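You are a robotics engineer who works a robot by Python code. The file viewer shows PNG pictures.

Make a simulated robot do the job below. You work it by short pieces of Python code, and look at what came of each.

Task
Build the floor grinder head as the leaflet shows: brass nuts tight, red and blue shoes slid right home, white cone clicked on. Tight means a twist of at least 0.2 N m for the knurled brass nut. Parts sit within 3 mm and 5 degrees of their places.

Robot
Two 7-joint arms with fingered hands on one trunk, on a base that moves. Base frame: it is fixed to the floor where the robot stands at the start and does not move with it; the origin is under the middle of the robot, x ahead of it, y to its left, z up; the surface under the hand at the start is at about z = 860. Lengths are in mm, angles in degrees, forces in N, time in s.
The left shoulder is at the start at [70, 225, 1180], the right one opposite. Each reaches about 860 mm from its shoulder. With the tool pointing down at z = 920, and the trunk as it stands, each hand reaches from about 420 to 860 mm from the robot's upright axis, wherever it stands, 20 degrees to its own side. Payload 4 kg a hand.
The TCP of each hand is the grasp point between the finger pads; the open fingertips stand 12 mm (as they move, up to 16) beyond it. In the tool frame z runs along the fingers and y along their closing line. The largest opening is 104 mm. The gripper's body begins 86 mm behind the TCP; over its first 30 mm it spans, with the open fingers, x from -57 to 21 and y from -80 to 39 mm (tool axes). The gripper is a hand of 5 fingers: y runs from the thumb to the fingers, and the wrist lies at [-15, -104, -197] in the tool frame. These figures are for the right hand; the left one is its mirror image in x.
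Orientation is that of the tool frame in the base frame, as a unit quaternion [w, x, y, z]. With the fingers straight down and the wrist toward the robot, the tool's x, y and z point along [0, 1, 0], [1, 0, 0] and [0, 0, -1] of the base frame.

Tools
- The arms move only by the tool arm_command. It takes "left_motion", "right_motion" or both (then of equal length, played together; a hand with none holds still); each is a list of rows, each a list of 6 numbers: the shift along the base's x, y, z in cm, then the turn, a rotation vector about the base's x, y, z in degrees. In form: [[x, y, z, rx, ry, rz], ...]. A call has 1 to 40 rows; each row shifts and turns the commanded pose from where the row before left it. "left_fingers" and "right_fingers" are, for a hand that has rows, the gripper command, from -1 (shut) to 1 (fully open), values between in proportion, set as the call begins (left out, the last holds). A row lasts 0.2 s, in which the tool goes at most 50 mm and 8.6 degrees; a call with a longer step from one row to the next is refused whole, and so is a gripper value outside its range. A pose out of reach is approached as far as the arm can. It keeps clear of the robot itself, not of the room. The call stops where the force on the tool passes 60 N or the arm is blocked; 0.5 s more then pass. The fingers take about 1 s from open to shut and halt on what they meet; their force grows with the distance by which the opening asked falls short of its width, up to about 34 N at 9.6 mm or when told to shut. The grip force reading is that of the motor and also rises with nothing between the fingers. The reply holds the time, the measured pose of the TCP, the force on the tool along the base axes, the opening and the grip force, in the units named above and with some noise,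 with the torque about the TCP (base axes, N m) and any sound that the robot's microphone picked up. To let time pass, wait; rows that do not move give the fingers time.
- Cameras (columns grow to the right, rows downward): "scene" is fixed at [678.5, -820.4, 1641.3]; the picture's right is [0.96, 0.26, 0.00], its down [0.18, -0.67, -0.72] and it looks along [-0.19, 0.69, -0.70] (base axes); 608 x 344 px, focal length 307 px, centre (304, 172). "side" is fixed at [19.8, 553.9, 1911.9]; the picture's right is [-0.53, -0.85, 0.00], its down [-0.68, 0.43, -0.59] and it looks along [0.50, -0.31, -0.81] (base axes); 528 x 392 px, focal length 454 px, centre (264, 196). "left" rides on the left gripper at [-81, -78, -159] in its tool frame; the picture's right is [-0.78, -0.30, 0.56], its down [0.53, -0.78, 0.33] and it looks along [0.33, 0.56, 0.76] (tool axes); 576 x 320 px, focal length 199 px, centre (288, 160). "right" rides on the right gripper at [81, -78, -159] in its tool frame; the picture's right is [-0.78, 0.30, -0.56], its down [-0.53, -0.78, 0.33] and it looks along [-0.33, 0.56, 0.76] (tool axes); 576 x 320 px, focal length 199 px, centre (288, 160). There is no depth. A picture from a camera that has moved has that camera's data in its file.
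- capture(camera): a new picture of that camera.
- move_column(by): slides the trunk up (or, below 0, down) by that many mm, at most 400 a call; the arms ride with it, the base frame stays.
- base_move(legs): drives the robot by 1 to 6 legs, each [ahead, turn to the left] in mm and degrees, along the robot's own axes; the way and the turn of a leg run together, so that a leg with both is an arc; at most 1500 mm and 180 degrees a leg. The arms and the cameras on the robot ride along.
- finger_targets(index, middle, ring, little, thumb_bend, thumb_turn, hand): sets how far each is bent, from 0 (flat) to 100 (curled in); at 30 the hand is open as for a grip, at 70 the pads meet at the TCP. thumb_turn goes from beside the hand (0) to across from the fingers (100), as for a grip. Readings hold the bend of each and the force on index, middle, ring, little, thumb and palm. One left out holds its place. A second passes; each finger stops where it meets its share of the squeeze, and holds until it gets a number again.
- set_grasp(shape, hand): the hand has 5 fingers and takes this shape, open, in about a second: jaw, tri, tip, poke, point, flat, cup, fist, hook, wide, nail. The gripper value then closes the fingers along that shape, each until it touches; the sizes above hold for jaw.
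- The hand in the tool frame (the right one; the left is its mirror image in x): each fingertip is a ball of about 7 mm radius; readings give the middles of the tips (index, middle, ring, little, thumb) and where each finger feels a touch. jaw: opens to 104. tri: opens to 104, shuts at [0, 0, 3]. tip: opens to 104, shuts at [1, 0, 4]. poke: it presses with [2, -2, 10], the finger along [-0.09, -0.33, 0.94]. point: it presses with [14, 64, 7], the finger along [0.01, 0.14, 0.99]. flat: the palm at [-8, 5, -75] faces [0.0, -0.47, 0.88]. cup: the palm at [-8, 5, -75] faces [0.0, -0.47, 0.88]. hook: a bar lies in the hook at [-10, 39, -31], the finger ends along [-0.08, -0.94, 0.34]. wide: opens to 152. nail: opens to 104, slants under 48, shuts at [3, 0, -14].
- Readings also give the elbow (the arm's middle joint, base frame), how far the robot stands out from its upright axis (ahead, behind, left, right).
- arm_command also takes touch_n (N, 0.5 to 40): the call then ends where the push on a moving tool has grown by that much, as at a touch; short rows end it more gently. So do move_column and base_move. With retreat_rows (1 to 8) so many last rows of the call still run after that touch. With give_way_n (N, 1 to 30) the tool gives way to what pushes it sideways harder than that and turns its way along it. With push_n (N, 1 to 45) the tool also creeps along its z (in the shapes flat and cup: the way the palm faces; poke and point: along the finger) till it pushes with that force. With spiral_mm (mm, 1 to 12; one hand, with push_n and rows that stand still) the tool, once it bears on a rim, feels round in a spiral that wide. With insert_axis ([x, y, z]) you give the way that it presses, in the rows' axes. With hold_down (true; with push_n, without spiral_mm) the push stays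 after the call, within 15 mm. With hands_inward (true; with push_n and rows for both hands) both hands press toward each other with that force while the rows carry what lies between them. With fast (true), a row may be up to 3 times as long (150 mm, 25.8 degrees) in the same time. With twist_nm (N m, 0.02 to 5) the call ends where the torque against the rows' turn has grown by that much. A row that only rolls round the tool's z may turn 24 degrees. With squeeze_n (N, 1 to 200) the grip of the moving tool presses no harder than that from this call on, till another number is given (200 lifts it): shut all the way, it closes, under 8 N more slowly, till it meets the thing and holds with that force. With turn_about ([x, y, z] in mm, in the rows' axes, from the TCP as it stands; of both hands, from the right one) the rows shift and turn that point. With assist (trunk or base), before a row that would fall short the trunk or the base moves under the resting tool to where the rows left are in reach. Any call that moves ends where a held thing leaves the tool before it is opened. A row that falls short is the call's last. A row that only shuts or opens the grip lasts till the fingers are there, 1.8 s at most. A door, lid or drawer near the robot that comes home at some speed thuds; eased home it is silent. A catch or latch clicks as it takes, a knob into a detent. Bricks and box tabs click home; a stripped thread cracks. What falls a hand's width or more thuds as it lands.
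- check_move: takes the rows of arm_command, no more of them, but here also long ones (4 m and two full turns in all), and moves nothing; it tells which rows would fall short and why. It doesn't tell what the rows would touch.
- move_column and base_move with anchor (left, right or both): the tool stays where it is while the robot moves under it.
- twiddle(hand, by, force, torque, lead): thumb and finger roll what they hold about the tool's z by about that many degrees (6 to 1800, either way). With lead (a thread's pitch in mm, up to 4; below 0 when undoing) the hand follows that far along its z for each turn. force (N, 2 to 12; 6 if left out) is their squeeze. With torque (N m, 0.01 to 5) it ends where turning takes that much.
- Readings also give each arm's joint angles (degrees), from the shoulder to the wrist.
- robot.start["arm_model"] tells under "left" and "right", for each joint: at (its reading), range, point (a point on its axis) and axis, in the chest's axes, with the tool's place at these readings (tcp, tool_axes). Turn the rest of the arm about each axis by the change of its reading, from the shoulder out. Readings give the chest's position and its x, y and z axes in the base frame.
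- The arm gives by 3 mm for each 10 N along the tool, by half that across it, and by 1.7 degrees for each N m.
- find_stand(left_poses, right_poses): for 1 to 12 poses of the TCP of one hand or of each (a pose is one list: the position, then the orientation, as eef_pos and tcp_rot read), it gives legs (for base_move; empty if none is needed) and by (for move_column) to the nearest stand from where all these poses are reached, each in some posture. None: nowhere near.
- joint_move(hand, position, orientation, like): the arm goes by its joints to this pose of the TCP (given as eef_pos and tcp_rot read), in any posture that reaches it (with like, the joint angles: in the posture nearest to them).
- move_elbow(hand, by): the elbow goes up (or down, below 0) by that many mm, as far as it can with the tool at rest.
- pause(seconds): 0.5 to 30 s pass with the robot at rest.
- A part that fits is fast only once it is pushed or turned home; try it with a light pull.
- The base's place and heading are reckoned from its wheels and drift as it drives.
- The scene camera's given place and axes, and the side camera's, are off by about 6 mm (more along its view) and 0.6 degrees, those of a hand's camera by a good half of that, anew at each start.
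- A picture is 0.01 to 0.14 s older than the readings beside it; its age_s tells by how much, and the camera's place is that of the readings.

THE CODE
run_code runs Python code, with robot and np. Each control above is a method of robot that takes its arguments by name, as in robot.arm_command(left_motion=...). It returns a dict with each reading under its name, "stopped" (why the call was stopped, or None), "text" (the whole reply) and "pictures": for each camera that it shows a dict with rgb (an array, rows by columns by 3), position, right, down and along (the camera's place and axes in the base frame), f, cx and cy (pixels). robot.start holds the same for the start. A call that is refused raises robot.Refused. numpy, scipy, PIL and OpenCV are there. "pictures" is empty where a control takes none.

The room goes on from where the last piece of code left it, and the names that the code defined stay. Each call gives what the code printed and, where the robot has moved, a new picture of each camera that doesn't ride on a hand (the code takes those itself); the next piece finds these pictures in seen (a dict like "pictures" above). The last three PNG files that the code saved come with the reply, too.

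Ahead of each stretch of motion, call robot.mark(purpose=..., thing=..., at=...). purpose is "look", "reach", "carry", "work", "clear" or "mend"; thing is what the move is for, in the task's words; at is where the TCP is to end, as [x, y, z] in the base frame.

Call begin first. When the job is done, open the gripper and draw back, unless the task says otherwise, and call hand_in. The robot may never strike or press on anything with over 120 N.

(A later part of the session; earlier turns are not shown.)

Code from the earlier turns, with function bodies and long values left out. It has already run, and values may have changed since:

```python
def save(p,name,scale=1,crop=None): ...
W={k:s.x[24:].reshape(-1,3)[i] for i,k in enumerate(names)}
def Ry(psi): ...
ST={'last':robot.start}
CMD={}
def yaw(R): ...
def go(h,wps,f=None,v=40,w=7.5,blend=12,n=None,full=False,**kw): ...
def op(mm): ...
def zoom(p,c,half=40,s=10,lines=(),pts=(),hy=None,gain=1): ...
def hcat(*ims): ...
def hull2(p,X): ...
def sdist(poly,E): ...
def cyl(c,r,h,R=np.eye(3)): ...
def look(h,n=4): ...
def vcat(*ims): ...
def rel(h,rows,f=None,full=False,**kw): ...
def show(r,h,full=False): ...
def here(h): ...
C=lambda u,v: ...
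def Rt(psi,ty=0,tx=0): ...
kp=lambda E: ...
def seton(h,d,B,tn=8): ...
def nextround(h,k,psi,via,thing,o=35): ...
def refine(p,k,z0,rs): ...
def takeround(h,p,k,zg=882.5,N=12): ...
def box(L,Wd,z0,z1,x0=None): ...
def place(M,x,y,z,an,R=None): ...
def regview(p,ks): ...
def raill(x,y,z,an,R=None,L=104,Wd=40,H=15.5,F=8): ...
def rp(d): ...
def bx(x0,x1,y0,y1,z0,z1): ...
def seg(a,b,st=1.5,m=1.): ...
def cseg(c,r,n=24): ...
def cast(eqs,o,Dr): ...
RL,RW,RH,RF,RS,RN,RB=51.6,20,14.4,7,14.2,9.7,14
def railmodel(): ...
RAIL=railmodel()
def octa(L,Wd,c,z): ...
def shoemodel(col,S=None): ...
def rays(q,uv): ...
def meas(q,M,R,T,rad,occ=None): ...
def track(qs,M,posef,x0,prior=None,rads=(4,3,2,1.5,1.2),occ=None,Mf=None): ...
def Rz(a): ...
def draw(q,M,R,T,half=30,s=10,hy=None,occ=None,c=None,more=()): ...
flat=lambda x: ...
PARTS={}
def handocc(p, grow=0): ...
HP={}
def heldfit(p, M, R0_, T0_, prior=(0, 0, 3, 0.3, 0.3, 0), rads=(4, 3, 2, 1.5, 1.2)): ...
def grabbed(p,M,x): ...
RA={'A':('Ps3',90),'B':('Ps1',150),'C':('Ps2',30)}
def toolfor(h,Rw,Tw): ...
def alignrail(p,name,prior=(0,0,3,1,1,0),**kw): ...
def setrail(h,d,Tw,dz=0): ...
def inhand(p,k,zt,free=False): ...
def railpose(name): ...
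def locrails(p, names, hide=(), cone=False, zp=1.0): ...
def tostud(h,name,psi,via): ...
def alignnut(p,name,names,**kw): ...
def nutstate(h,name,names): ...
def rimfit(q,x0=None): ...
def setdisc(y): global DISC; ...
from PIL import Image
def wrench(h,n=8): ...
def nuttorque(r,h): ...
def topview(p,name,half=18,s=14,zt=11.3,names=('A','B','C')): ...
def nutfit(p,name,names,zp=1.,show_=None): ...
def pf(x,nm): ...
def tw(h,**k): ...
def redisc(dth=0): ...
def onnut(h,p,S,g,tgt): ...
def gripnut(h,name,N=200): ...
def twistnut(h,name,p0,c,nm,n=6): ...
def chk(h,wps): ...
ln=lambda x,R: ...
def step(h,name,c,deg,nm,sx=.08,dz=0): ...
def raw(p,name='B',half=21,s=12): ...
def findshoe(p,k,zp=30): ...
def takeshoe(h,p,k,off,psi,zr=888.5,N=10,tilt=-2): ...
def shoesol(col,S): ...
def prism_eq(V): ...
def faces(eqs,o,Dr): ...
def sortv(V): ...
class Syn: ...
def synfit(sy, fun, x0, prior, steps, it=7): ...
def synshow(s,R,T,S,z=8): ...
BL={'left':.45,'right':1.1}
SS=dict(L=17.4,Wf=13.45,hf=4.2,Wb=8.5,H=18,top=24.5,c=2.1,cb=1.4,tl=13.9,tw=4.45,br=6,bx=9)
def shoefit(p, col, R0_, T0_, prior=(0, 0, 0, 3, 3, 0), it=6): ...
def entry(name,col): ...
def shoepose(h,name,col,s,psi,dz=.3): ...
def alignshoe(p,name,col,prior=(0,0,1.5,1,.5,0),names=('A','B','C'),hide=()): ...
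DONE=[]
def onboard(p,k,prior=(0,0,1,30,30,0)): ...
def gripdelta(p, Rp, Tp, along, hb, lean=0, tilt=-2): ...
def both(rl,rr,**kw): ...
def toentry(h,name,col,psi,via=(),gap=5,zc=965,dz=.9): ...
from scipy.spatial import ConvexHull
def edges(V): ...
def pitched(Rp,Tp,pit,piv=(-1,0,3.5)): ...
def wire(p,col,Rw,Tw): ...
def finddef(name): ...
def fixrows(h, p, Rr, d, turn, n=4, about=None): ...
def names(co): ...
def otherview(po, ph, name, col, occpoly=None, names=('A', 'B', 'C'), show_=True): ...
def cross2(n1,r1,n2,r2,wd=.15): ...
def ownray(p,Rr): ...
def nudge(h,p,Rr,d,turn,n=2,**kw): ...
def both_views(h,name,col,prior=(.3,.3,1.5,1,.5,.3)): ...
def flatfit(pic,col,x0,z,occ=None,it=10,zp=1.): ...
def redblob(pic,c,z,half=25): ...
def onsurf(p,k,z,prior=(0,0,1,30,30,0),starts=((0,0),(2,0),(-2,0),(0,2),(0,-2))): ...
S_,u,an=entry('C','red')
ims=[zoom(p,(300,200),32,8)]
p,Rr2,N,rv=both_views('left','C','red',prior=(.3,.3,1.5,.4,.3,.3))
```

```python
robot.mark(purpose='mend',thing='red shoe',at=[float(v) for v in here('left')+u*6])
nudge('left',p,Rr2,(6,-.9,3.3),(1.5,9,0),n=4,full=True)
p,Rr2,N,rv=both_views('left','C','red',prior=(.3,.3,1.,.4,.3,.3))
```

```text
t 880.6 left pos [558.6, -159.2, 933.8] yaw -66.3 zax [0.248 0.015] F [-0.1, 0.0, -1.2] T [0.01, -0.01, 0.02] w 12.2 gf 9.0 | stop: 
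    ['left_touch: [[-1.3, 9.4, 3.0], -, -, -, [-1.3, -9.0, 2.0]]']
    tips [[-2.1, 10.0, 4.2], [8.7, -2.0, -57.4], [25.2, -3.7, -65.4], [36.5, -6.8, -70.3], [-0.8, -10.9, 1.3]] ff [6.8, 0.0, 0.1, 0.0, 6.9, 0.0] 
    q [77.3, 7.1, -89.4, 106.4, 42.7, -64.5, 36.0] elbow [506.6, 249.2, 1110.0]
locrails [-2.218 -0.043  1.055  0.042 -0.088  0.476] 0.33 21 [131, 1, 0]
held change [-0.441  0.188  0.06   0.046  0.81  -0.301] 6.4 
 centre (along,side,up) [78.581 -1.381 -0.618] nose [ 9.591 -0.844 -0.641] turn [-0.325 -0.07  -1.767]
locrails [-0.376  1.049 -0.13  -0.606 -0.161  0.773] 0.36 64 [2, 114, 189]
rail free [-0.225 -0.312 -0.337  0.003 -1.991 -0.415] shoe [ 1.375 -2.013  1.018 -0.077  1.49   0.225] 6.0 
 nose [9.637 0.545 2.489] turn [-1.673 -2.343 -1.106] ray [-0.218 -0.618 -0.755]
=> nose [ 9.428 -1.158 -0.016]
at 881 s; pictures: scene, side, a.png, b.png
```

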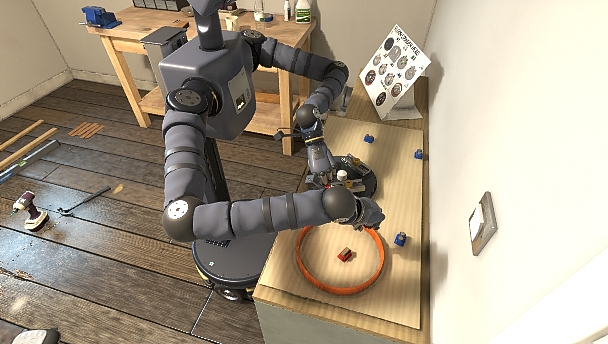

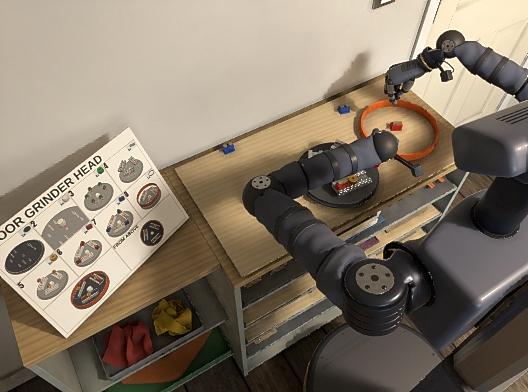

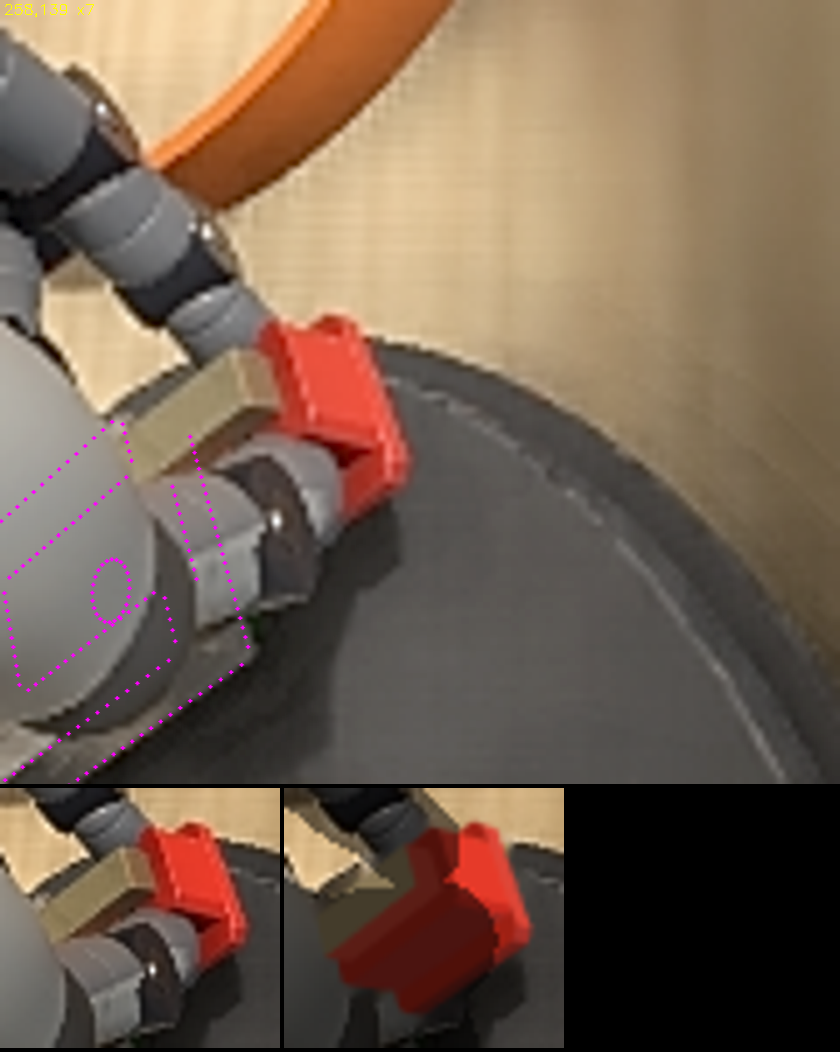

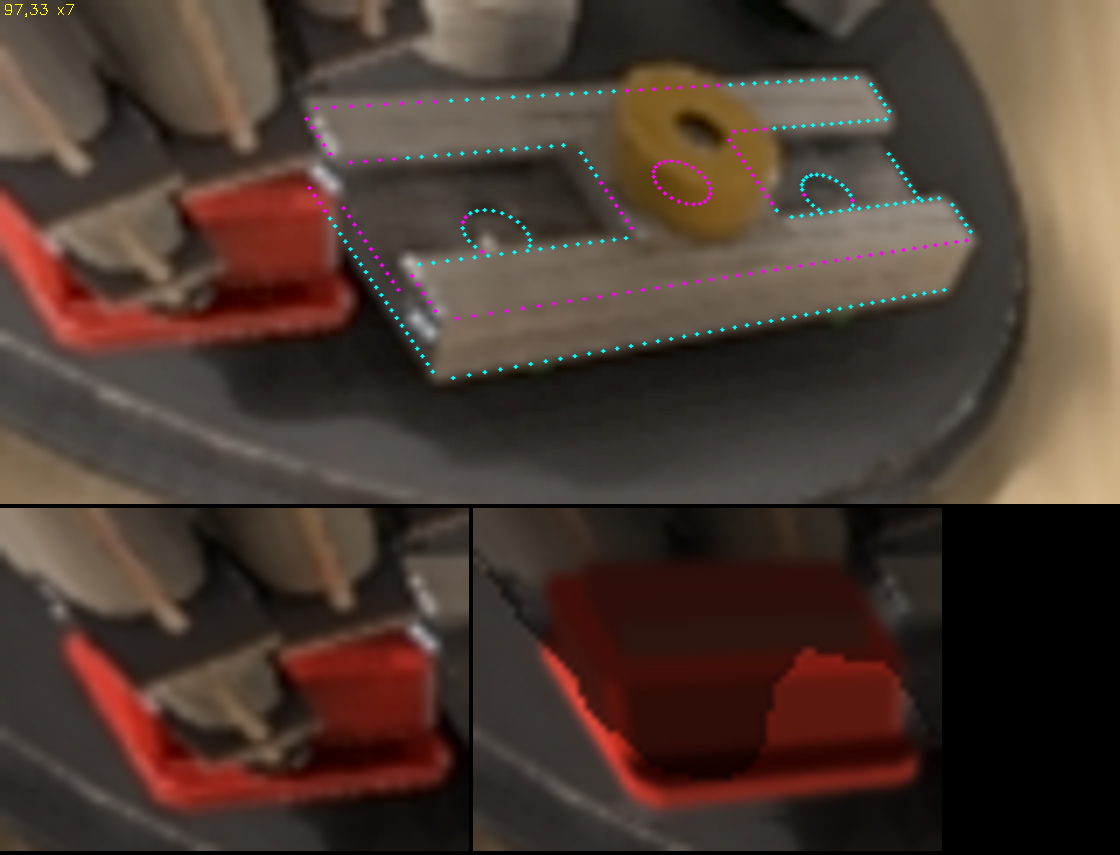

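```python
HP['left']=shoefit(p,'red',*HP['left'],(.3,.3,1.5,.6,.3,.3))[:2]
robot.mark(purpose='carry',thing='red shoe',at=[float(v) for v in here('left')-u*9])
nudge('left',p,Rr2,(-5.5,.9,.7),(.8,1,1.4),n=3,full=True)
p,Rr2,N,rv=both_views('left','C','red',prior=(.3,.3,1.,.4,.3,.3))
```

```text
t 881.7 left pos [561.3, -160.7, 933.2] yaw -64.7 zax [0.268 0.019] F [-0.3, -0.3, -0.6] T [0.0, -0.01, -0.04] w 12.2 gf 8.9 | stop: 
    ['left_touch: [[-1.5, 9.3, 2.2], -, -, -, [-0.2, -9.8, 1.6]]']
    tips [[-2.1, 10.0, 4.2], [8.7, -2.0, -57.4], [25.2, -3.7, -65.4], [36.5, -6.8, -70.3], [-0.8, -10.9, 1.3]] ff [6.8, 0.1, 0.1, 0.0, 6.9, 0.0] 
    q [77.0, 6.9, -89.6, 106.6, 40.3, -65.6, 37.8] elbow [505.7, 245.9, 1110.8]
locrails [-0.572 -1.011 -0.091 -0.03   0.132  0.045] 0.32 20 [121, 6, 2]
held change [ 0.248 -0.321 -0.208 -0.588 -0.466 -0.395] 6.4 
 centre (along,side,up) [74.017 -0.157 -1.007] nose [ 5.026 -0.089 -0.496] turn [ 0.9    1.687 -0.239]
locrails [-0.597  1.019 -0.095 -0.302 -0.277  0.405] 0.35 61 [7, 110, 178]
rail free [ 0.013 -0.321 -0.282  0.006 -2.152 -0.473] shoe [ 0.799 -0.372 -0.256 -0.644  1.089  0.638] 5.7 
 nose [5.427 0.335 0.882] turn [-0.391 -2.056  0.926] ray [-0.22  -0.613 -0.759]
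=> nose [ 5.259 -0.341 -0.06 ]
at 882 s; pictures: scene, side, a.png, b.png
```

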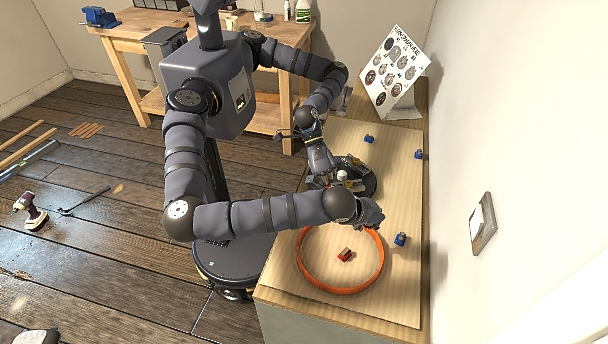

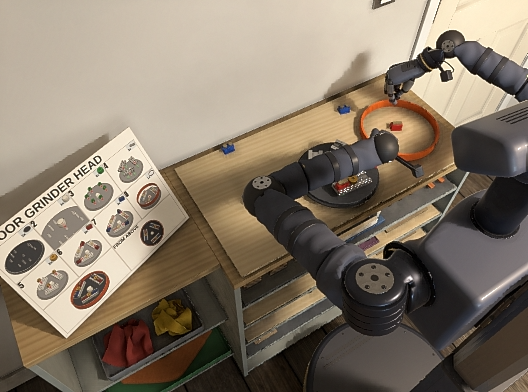

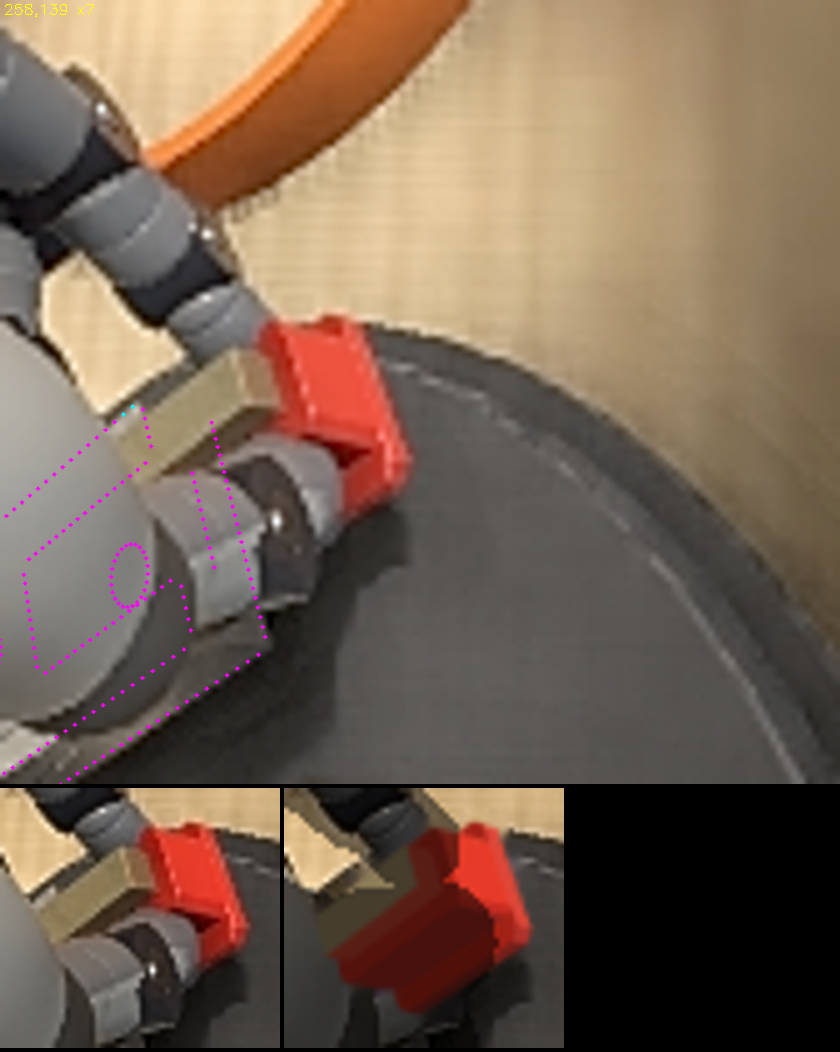

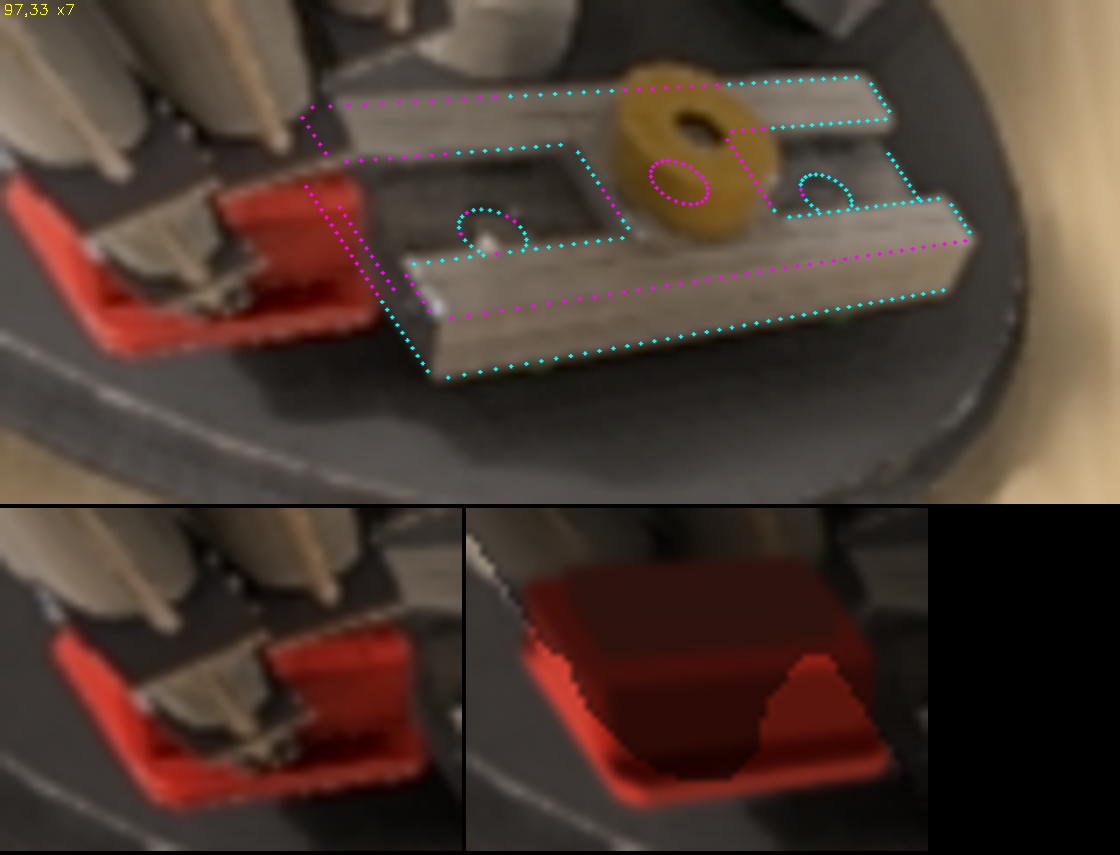

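```python
u=Rr2[:,0].copy();u[2]=0;u/=np.linalg.norm(u);sv=np.cross([0,0,1],u)
robot.mark(purpose='work',thing='red shoe',at=[float(v) for v in here('left')-u*42])
r=rel('left',[list(-u*2+sv*.4+[0,0,.7])]+[list(-u*2.5)]*6,touch_n=5,full=True)
p,Rr2,N,rv=both_views('left','C','red',prior=(.1,.3,1.,.4,.1,.3))
```

```text
t 883.4 left pos [577.9, -154.3, 934.5] yaw -64.7 zax [0.268 0.019] F [-1.0, 0.4, 0.4] T [0.0, 0.03, -0.01] w 12.5 gf 8.5 | stop: 
    ['left_touch: [[-2.1, 7.8, 2.2], -, -, -, [-1.5, -10.2, 2.1]]']
    tips [[-1.7, 10.0, 3.3], [8.7, -2.0, -57.4], [25.2, -3.7, -65.4], [36.5, -6.8, -70.3], [-0.8, -10.9, 1.3]] ff [6.4, 0.1, 0.0, 0.0, 7.2, 0.0] 
    q [77.3, 8.2, -89.1, 104.9, 41.9, -63.8, 35.3] elbow [507.1, 253.3, 1110.6]
locrails [ 0.468 -0.894 -0.01   0.041  0.232 -0.073] 0.28 26 [144, 14, 6]
held change [-1.063  0.534  1.174 -0.688 -0.523 -1.227] 6.4 
 centre (along,side,up) [58.362 -0.054  1.53 ] nose [-10.628   0.178   2.057] turn [ 0.929  1.733 -0.775]
locrails [-0.317  1.074 -0.281 -0.525 -0.111  0.863] 0.32 63 [44, 82, 143]
rail free [-0.564 -0.162 -0.283  0.01  -2.07  -0.69 ] shoe [-1.026  1.104 -0.556  0.544  0.407  1.367] 5.1 
 nose [-10.489   0.014   0.949] turn [-1.849 -1.117  1.58 ] ray [-0.28  -0.604 -0.746]
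=> nose [-10.538   0.379   1.684]
at 883 s; pictures: scene, side, a.png, b.png
```

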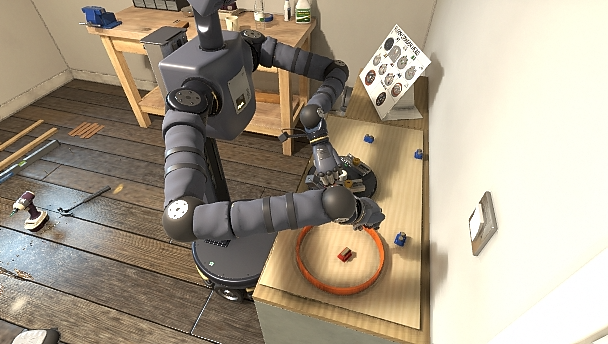

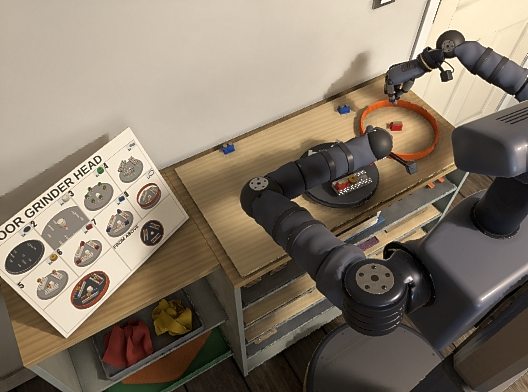

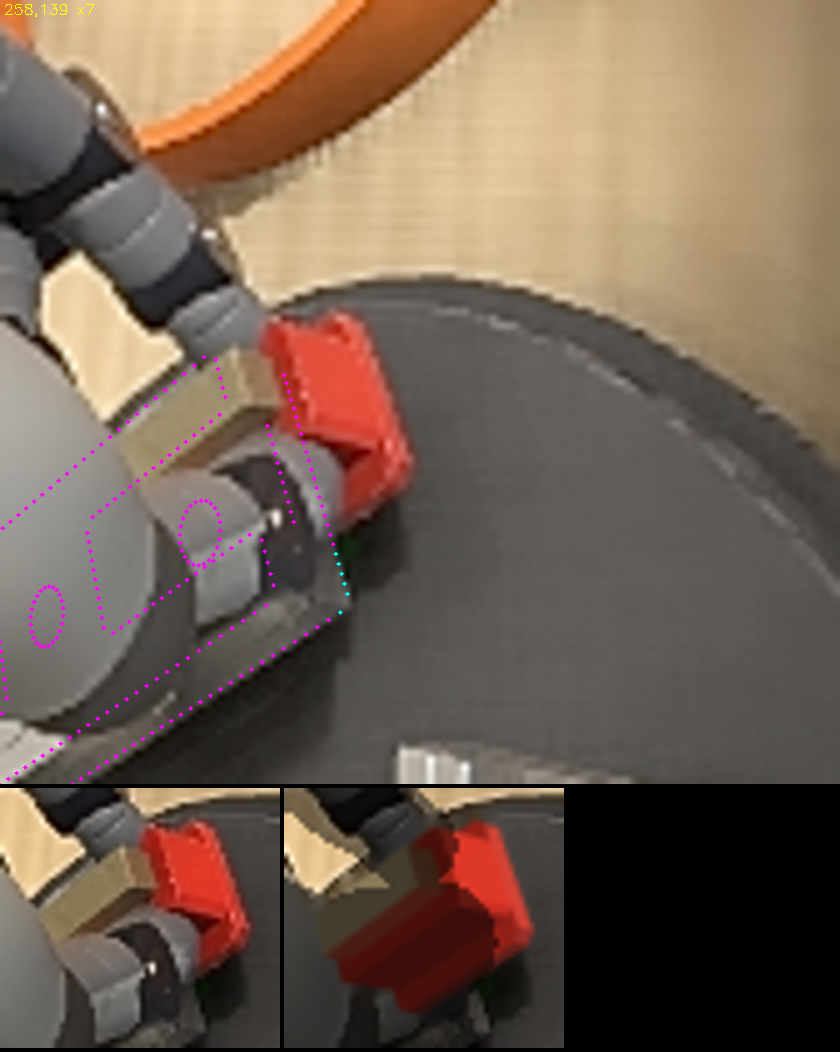

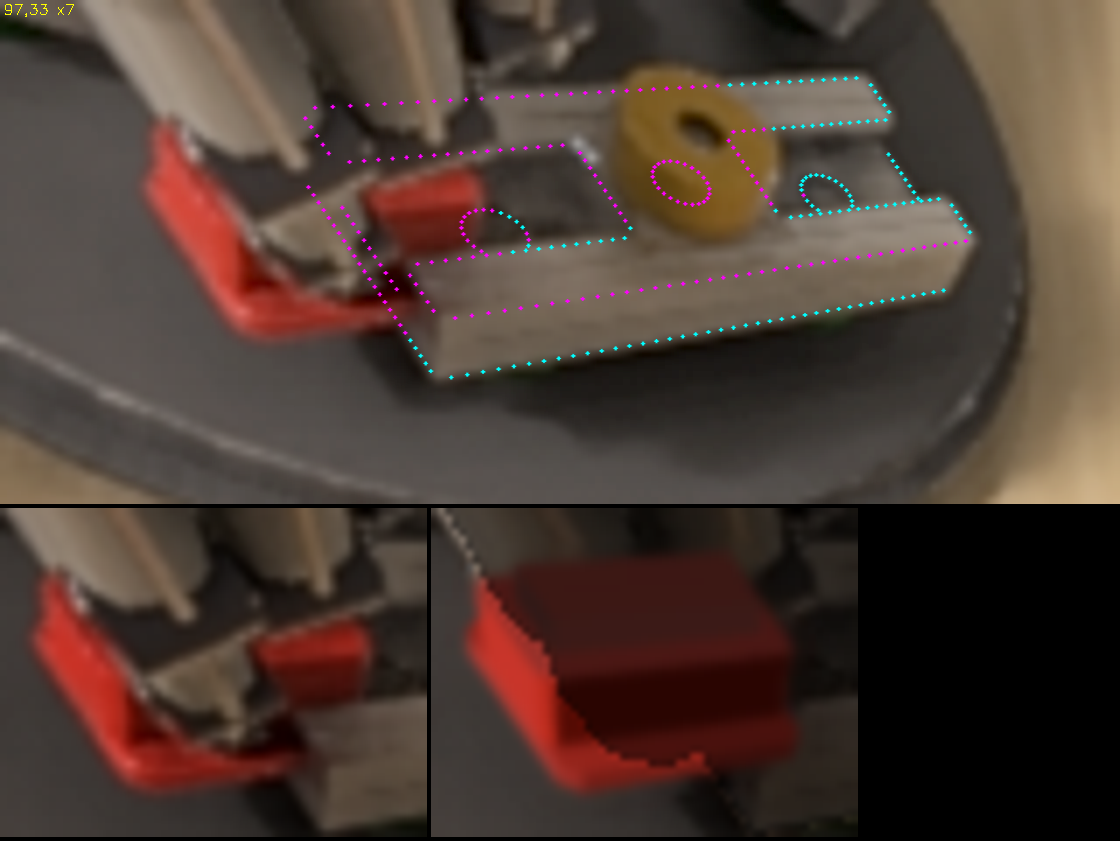

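```python
Xa=here('left')
r=rel('left',[list(-u*3)]*11,touch_n=7,full=True)
print('went',(here('left')-Xa)@-u)
p=look('left',6);pr=look('right',6)
save(vcat(zoom(p,(300,195),60,7,hy=45),zoom(pr,(170,65),70,7,hy=36)),'c.png')
```

```text
t 885.3 left pos [590.4, -146.5, 943.1] yaw -64.6 zax [0.273 0.017] F [-1.0, 2.0, 5.8] T [0.05, 0.05, 0.08] w 11.0 gf 9.1 | stop: stopped in row 7 (left hand): the force on the tool changed by as much as was asked; the commanded pose now li
    ['left_touch: [[2.1, 7.6, 7.3], -, -, -, [2.4, -9.9, 8.2]]']
    tips [[-0.9, 7.8, 2.6], [8.7, -2.0, -57.4], [25.1, -3.6, -65.7], [36.5, -6.8, -70.3], [0.6, -8.7, 1.2]] ff [4.8, 0.0, 0.1, 0.0, 17.1, 0.0] 
    q [78.0, 9.4, -88.2, 104.0, 43.5, -62.7, 33.2] elbow [508.1, 261.2, 1114.1]
went 14.636079842010016
at 885 s; pictures: scene, side, c.png
```

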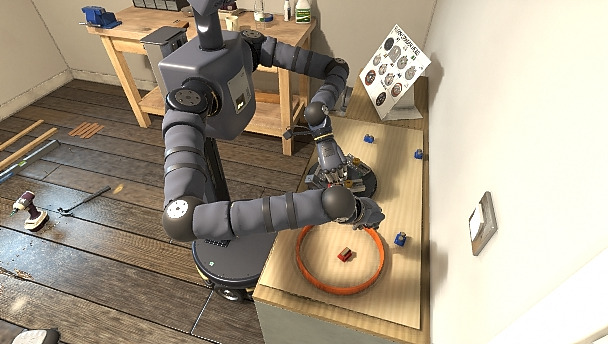

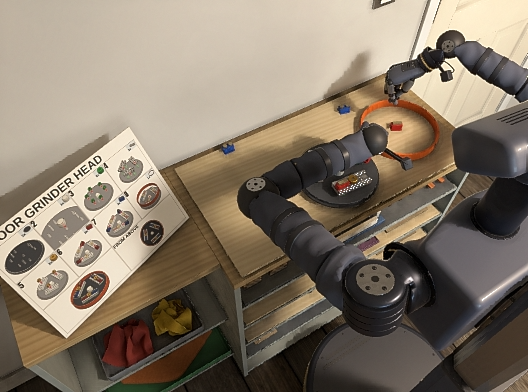

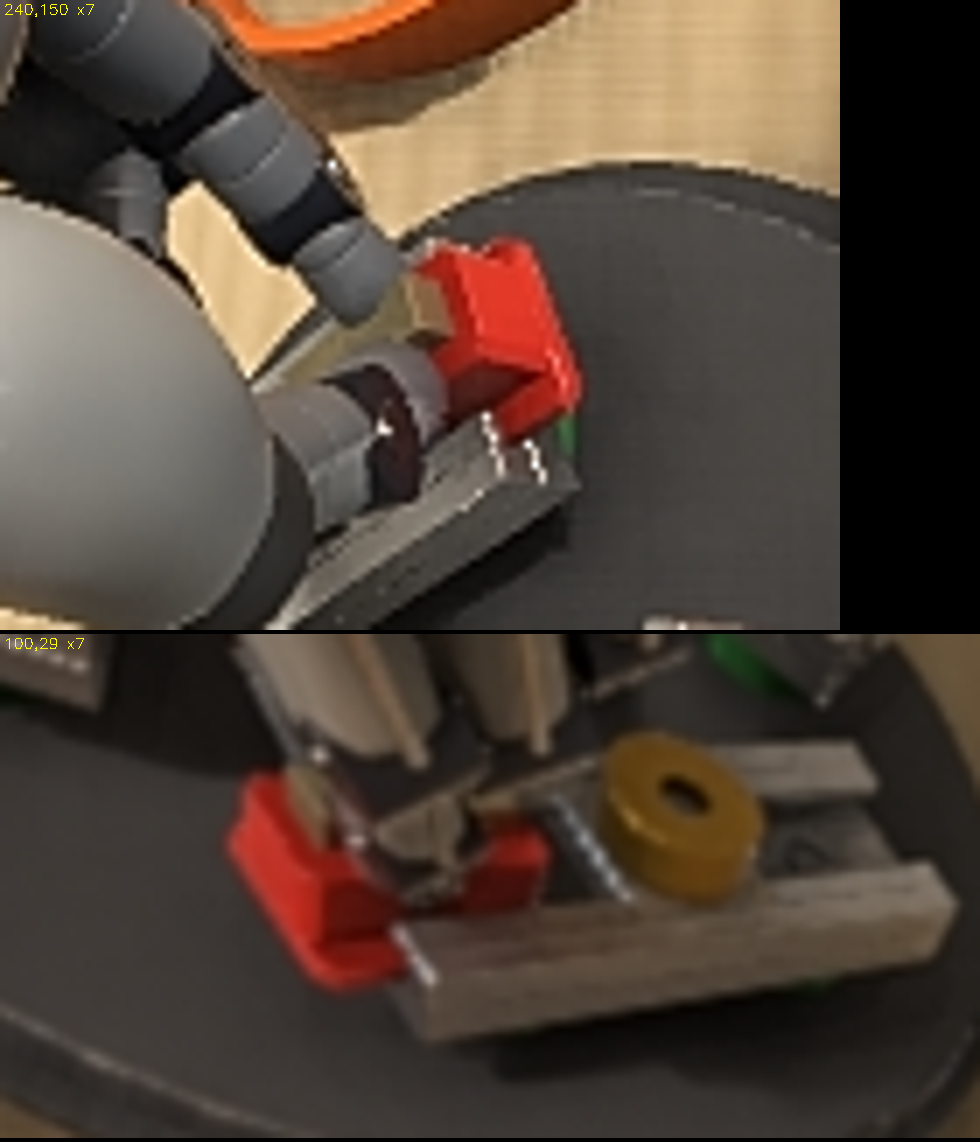

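```python
X=here('left');Rc=CMD['left'][1]
robot.mark(purpose='work',thing='red shoe',at=[float(v) for v in X+u*7-[0,0,6]])
go('left',[(X+[0,0,1.5],None)],f=op(24),n=1)
go('left',[(X+u*20+[0,0,1.5],None),(X+u*26+[0,0,-5.5],None)],blend=3,n=4)
r=rel('left',[[0,0,0]],f=-1,squeeze_n=10,full=True)
p=look('left',6);pr=look('right',6)
save(vcat(zoom(p,(300,195),60,7,hy=45),zoom(pr,(160,65),70,7,hy=36)),'c.png')
```

```text
t 885.9 left pos [591.0, -148.4, 943.5] yaw -64.6 zax [0.271 0.016] F [0.1, -1.3, 3.9] T [0.04, 0.02, 0.01] w 17.0 gf 0.0 | stop: 
t 887.2 left pos [567.9, -159.1, 932.4] yaw -64.8 zax [0.271 0.014] F [-0.4, -0.6, 0.8] T [0.04, -0.02, -0.01] w 25.5 gf 0.1 | stop: 
t 888.7 left pos [568.1, -158.9, 932.5] yaw -64.8 zax [0.271 0.014] F [-0.7, 0.0, 0.4] T [-0.02, 0.03, 0.01] w 0.0 gf 9.4 | stop: 
    ['left_mean force: [0.01, 0.25, 0.02]']
    tips [[-2.3, 2.4, 3.8], [8.6, -4.0, -49.0], [25.0, -7.0, -58.1], [36.3, -8.0, -62.9], [0.2, -7.8, 3.5]] ff [0.1, 0.0, 0.0, 0.0, 0.0, 0.0] 
    q [76.4, 7.4, -89.1, 106.1, 40.1, -65.1, 36.6] elbow [510.3, 249.4, 1106.3]
at 889 s; pictures: scene, side, c.png
```

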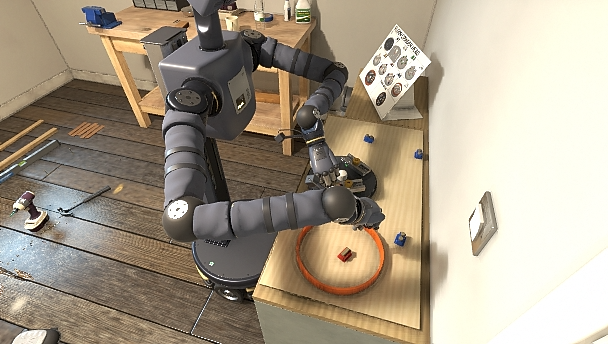

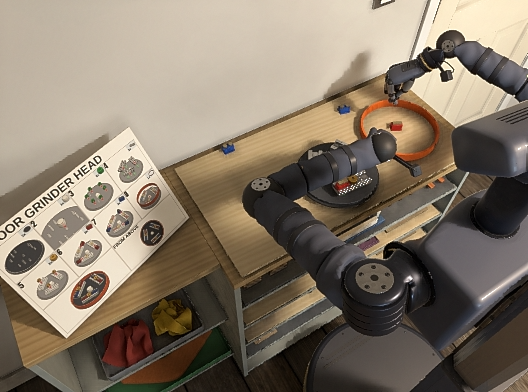

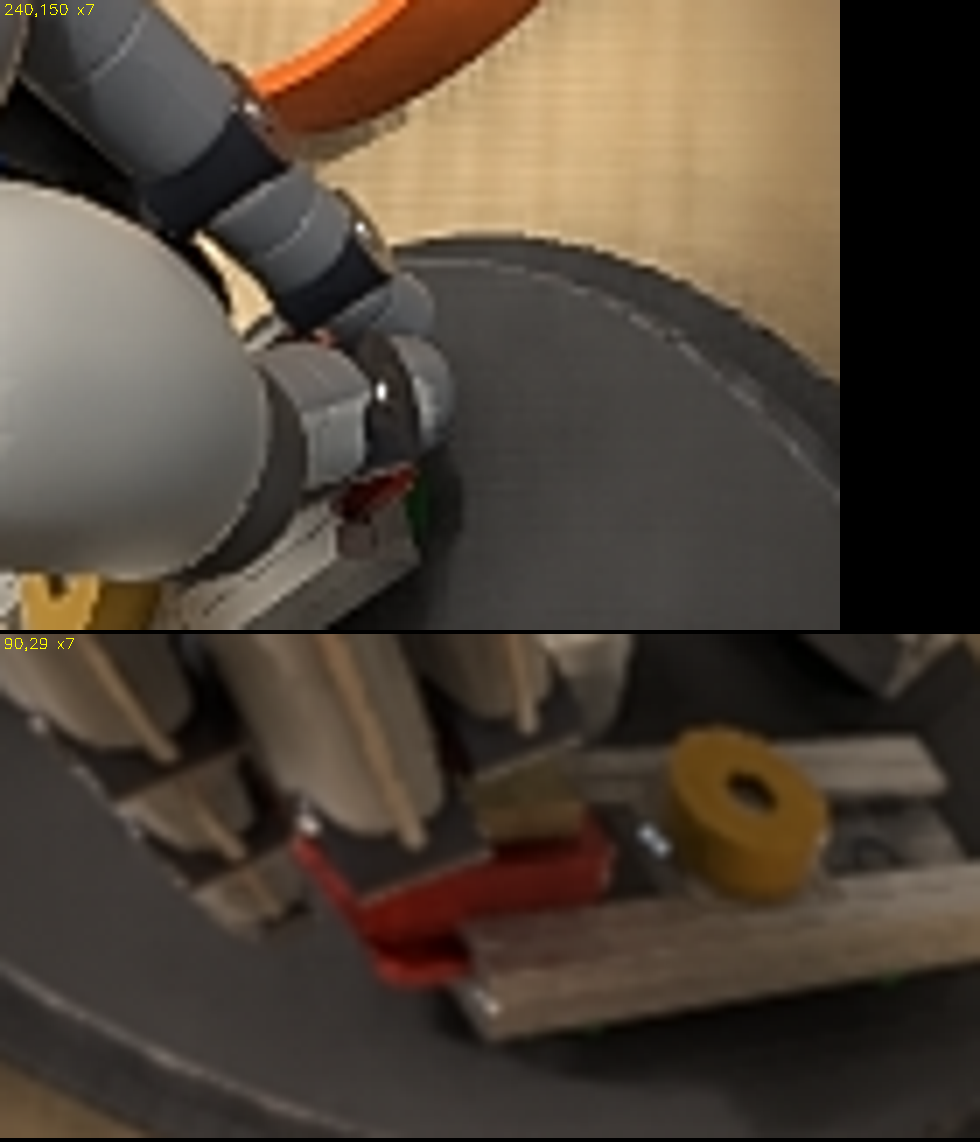

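```python
Xa=here('left')
r=rel('left',[list(-u*2+sv*.8+[0,0,1.7])]*2+[list(-u*2.5)]*5+[list(-u*1.5)]*7,touch_n=7,full=True)
print('went',(here('left')-Xa)@-u)
p=look('left',6);pr=look('right',6)
save(vcat(zoom(p,(300,195),60,7,hy=45),zoom(pr,(170,65),70,7,hy=36)),'c.png')
```

```text
t 892.4 left pos [586.8, -152.0, 937.9] yaw -64.9 zax [0.264 0.01 ] F [-2.7, -1.2, -0.1] T [-0.05, 0.05, 0.03] w 0.0 gf 9.9 | stop: stopped in row 14 (left hand): the force on the tool changed by as much as was asked; the commanded pose now l
    tips [[-2.4, 3.8, 4.3], [8.1, -2.7, -56.0], [24.5, -6.1, -62.8], [36.5, -6.8, -68.1], [-1.4, -6.9, 4.1]] ff [0.0, 0.0, 0.0, 0.1, 0.0, 0.0] 
    q [77.0, 8.8, -88.0, 103.8, 42.9, -62.6, 33.2] elbow [510.5, 257.4, 1107.1]
went 19.853397603473788
at 893 s; pictures: scene, side, c.png
```

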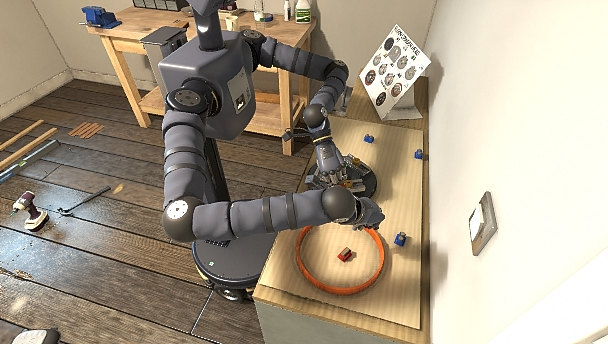

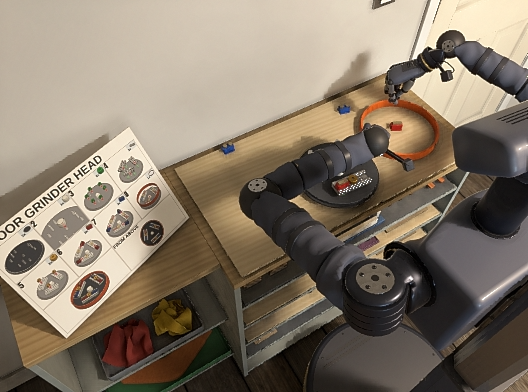

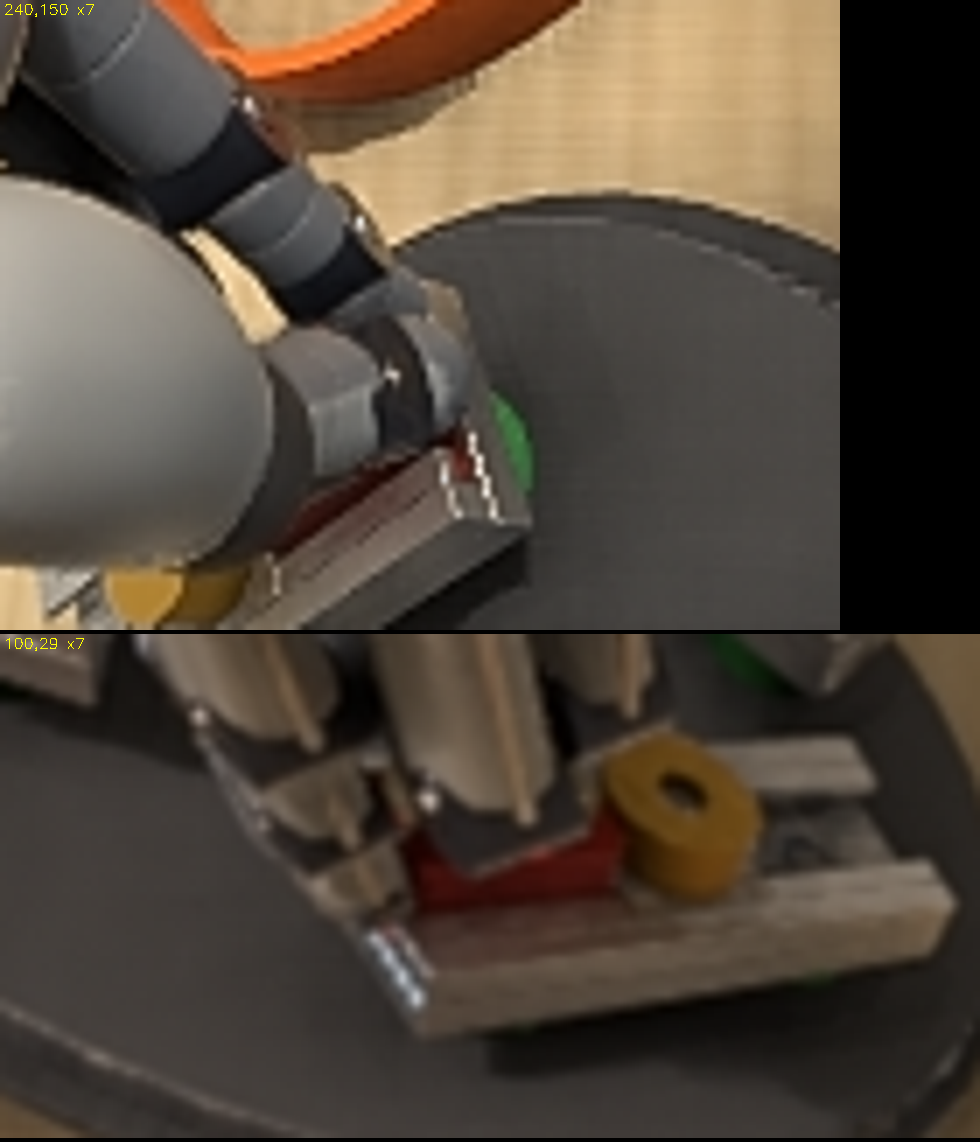

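```python
DONE.append(('C','red'))
X=here('left');robot.mark(purpose='clear',thing='red shoe',at=[float(v) for v in X+u*8+[0,0,45]])
wl=[(X+u*6+[0,0,4],None),(X+u*6+[0,0,45],None),((660,0,985),Rt(-85,0,-3)),((760,135,975),Rt(-103,0,-3))]
chk('left',wl)
psi=PARTS['red3'][2]-90;Rg=Rt(psi,0,-3);Gp=np.r_[PARTS['red3'][:2],870+12.8]-2*Ry(psi)[:,0]-Rg@[0,-1.2,3.5];print(Gp,psi)
wr=[((*Gp[:2],930),Rg),((*Gp[:2],912),Rg)];chk('right',wr)
print(CMD['right'],ST['last']['right_shape'])
```

```text
every row is in reach
left fingertips at the last pose, as now bent (base frame): [[759.0, 131.0, 970.0], [770.0, 140.0, 1023.0], [787.0, 140.0, 1032.0], [798.0, 139.0, 1038.0], [761.0, 143.0, 969.0]]
[ 668.53  -347.842  886.358] -28.700000000000003
every row is in reach
right fingertips at the last pose, as now bent (base frame): [[664.0, -340.0, 914.0], [660.0, -352.0, 971.0], [650.0, -365.0, 978.0], [642.0, -375.0, 984.0], [672.0, -352.0, 915.0]]
[array([ 690., -322.,  975.]), array([[-0.819,  0.573,  0.02 ],
       [ 0.574,  0.819,  0.029],
       [ 0.   ,  0.035, -0.999]])] tip
at 893 s; pictures: scene, side
```

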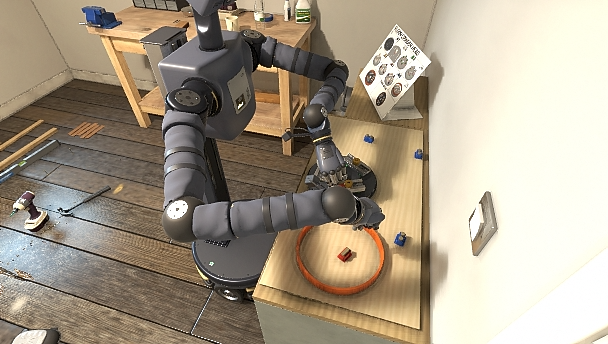

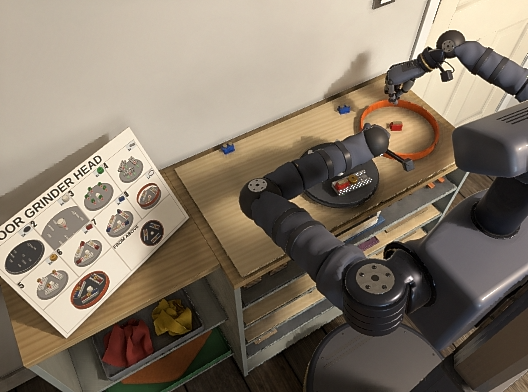

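```python
go('left',wl,blend=8,full=True)
pc=look('right',8);pl=look('left',6)
def seated(pic,name,col,s0=31.4,names=('A','B','C')):
    # how far a shoe in its rail stands from the stud
    hid=[np.vstack(shoesol(c_,SS))@Rz(entry(n,c_)[2]).T+entry(n,c_)[0]+entry(n,c_)[1]*31.5 for n,c_ in set(DONE+[(name,col)])]+[cyl([*W[RA[n][0]][:2],935],12.5,12) for n in 'ABC']
    y,q,RP,occ=locrails(pic,list(names),hide=hid);Rr,Tr=RP[name]
    if Rr[:,0]@entry(name,col)[1]<0: Rr=Rr@Rz(180)
    ho=handocc(pic);nut=cyl([*Tr[:2],935],12.5,12);sol=[V@Rr.T+Tr for V in RAIL['sol'][1:]]
    fun=lambda x,i=0:(Rr,Tr+Rr@[x[0],x[1],RF+x[2]],SS)
    def oc(uv):
        D=rays(q,uv);o=Rr.T@(q['position']-Tr);t1=cast(RAIL['eq'],o,D@Rr)[0]
        eqs=[ConvexHull(V+[s0,0,RF]).equations for V in shoesol(col,SS)];t2=cast(eqs,o,D@Rr)[0]
        m=(t1<t2)&np.isfinite(t2)|ho(uv,True)
        if (q['position']-Tr)@Rr[:,0]<14: m|=sdist(hull2(q,nut),uv)<.5
        return m
    x=np.array([s0,0,0.]);s=Syn(q,col,*fun(x),oc,BL[pic['h']]);x,e,sd=synfit([s],fun,x,(0,2,3),[.3]*3,8)
    print(name,col,'centre from stud',x,e);return zoom(q,fun(x)[1]+[0,0,10],36,9,lines=wire(q,col,*fun(x)[:2]),hy=26),zoom(q,fun(x)[1]+[0,0,10],36,9,hy=26,gain=1.3)
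save(vcat(hcat(*seated(pc,'C','red')),np.array(Image.fromarray(pl['rgb']).resize((1152,640)))),'c.png')
robot.mark(purpose='reach',thing='red shoe',at=[float(v) for v in Gp])
go('right',wr,f=op(33),blend=10,full=True)
pr=look('right',6);Rp,Tp,s=onsurf(pr,'red3',870);d,Rg=gripdelta(pr,Rp,Tp,2,12.3,tilt=-3);print(d,yaw(Rg))
save(synshow(s,Rp,Tp,SS,7),'a.png')
```

```text
t 895.8 left pos [761.9, 135.2, 970.8] yaw -102.9 zax [-0.002 -0.052] F [-0.2, -0.2, 0.3] T [-0.02, 0.02, 0.04] w 0.0 gf 10.3 | stop: 
    tips [[-1.0, 5.1, 3.7], [9.1, -2.6, -53.7], [25.1, -5.8, -61.8], [36.0, -7.0, -66.7], [0.3, -5.0, 3.6]] ff [0.0, 0.0, 0.0, 0.0, 0.0, 0.0] 
    q [81.6, 20.1, -69.3, 40.6, 111.0, -90.4, -82.9] elbow [499.0, 321.5, 1138.2]
locrails [-0.052  2.076 -0.751 -0.456 -0.428  0.549] 0.38 63 [102, 122, 152]
C red centre from stud [33.026  1.763  1.84 ] 6.1
t 903.1 right pos [668.7, -347.0, 913.8] yaw -28.5 zax [ 0.044 -0.016] F [-0.8, -0.2, -0.5] T [0.0, -0.04, 0.03] w 30.7 gf 0.0 | stop: 
    tips [[-0.1, 22.8, 4.0], [-8.1, -4.1, -48.4], [-25.6, -7.2, -54.9], [-37.4, -8.3, -61.9], [-0.2, -25.0, 3.3]] ff [0.1, 0.1, 0.1, 0.1, 0.0, 0.0] 
    q [62.6, 64.6, -70.4, 112.2, 38.8, -79.3, 78.5] elbow [330.9, -511.6, 1114.0]
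red3 in tool [-1.159 -2.957 43.025] world [ 669.015 -346.32    61.763] 869.92 [ 0.53  -2.465 -0.077  0.01  -0.006  0.467] 4.0 [0.275 0.314 0.645] camdelta [-1.578 -1.03   1.51 ]
[ -1.315  -2.592 -27.263] -28.237053207350627
at 905 s; pictures: scene, side, c.png, a.png
```

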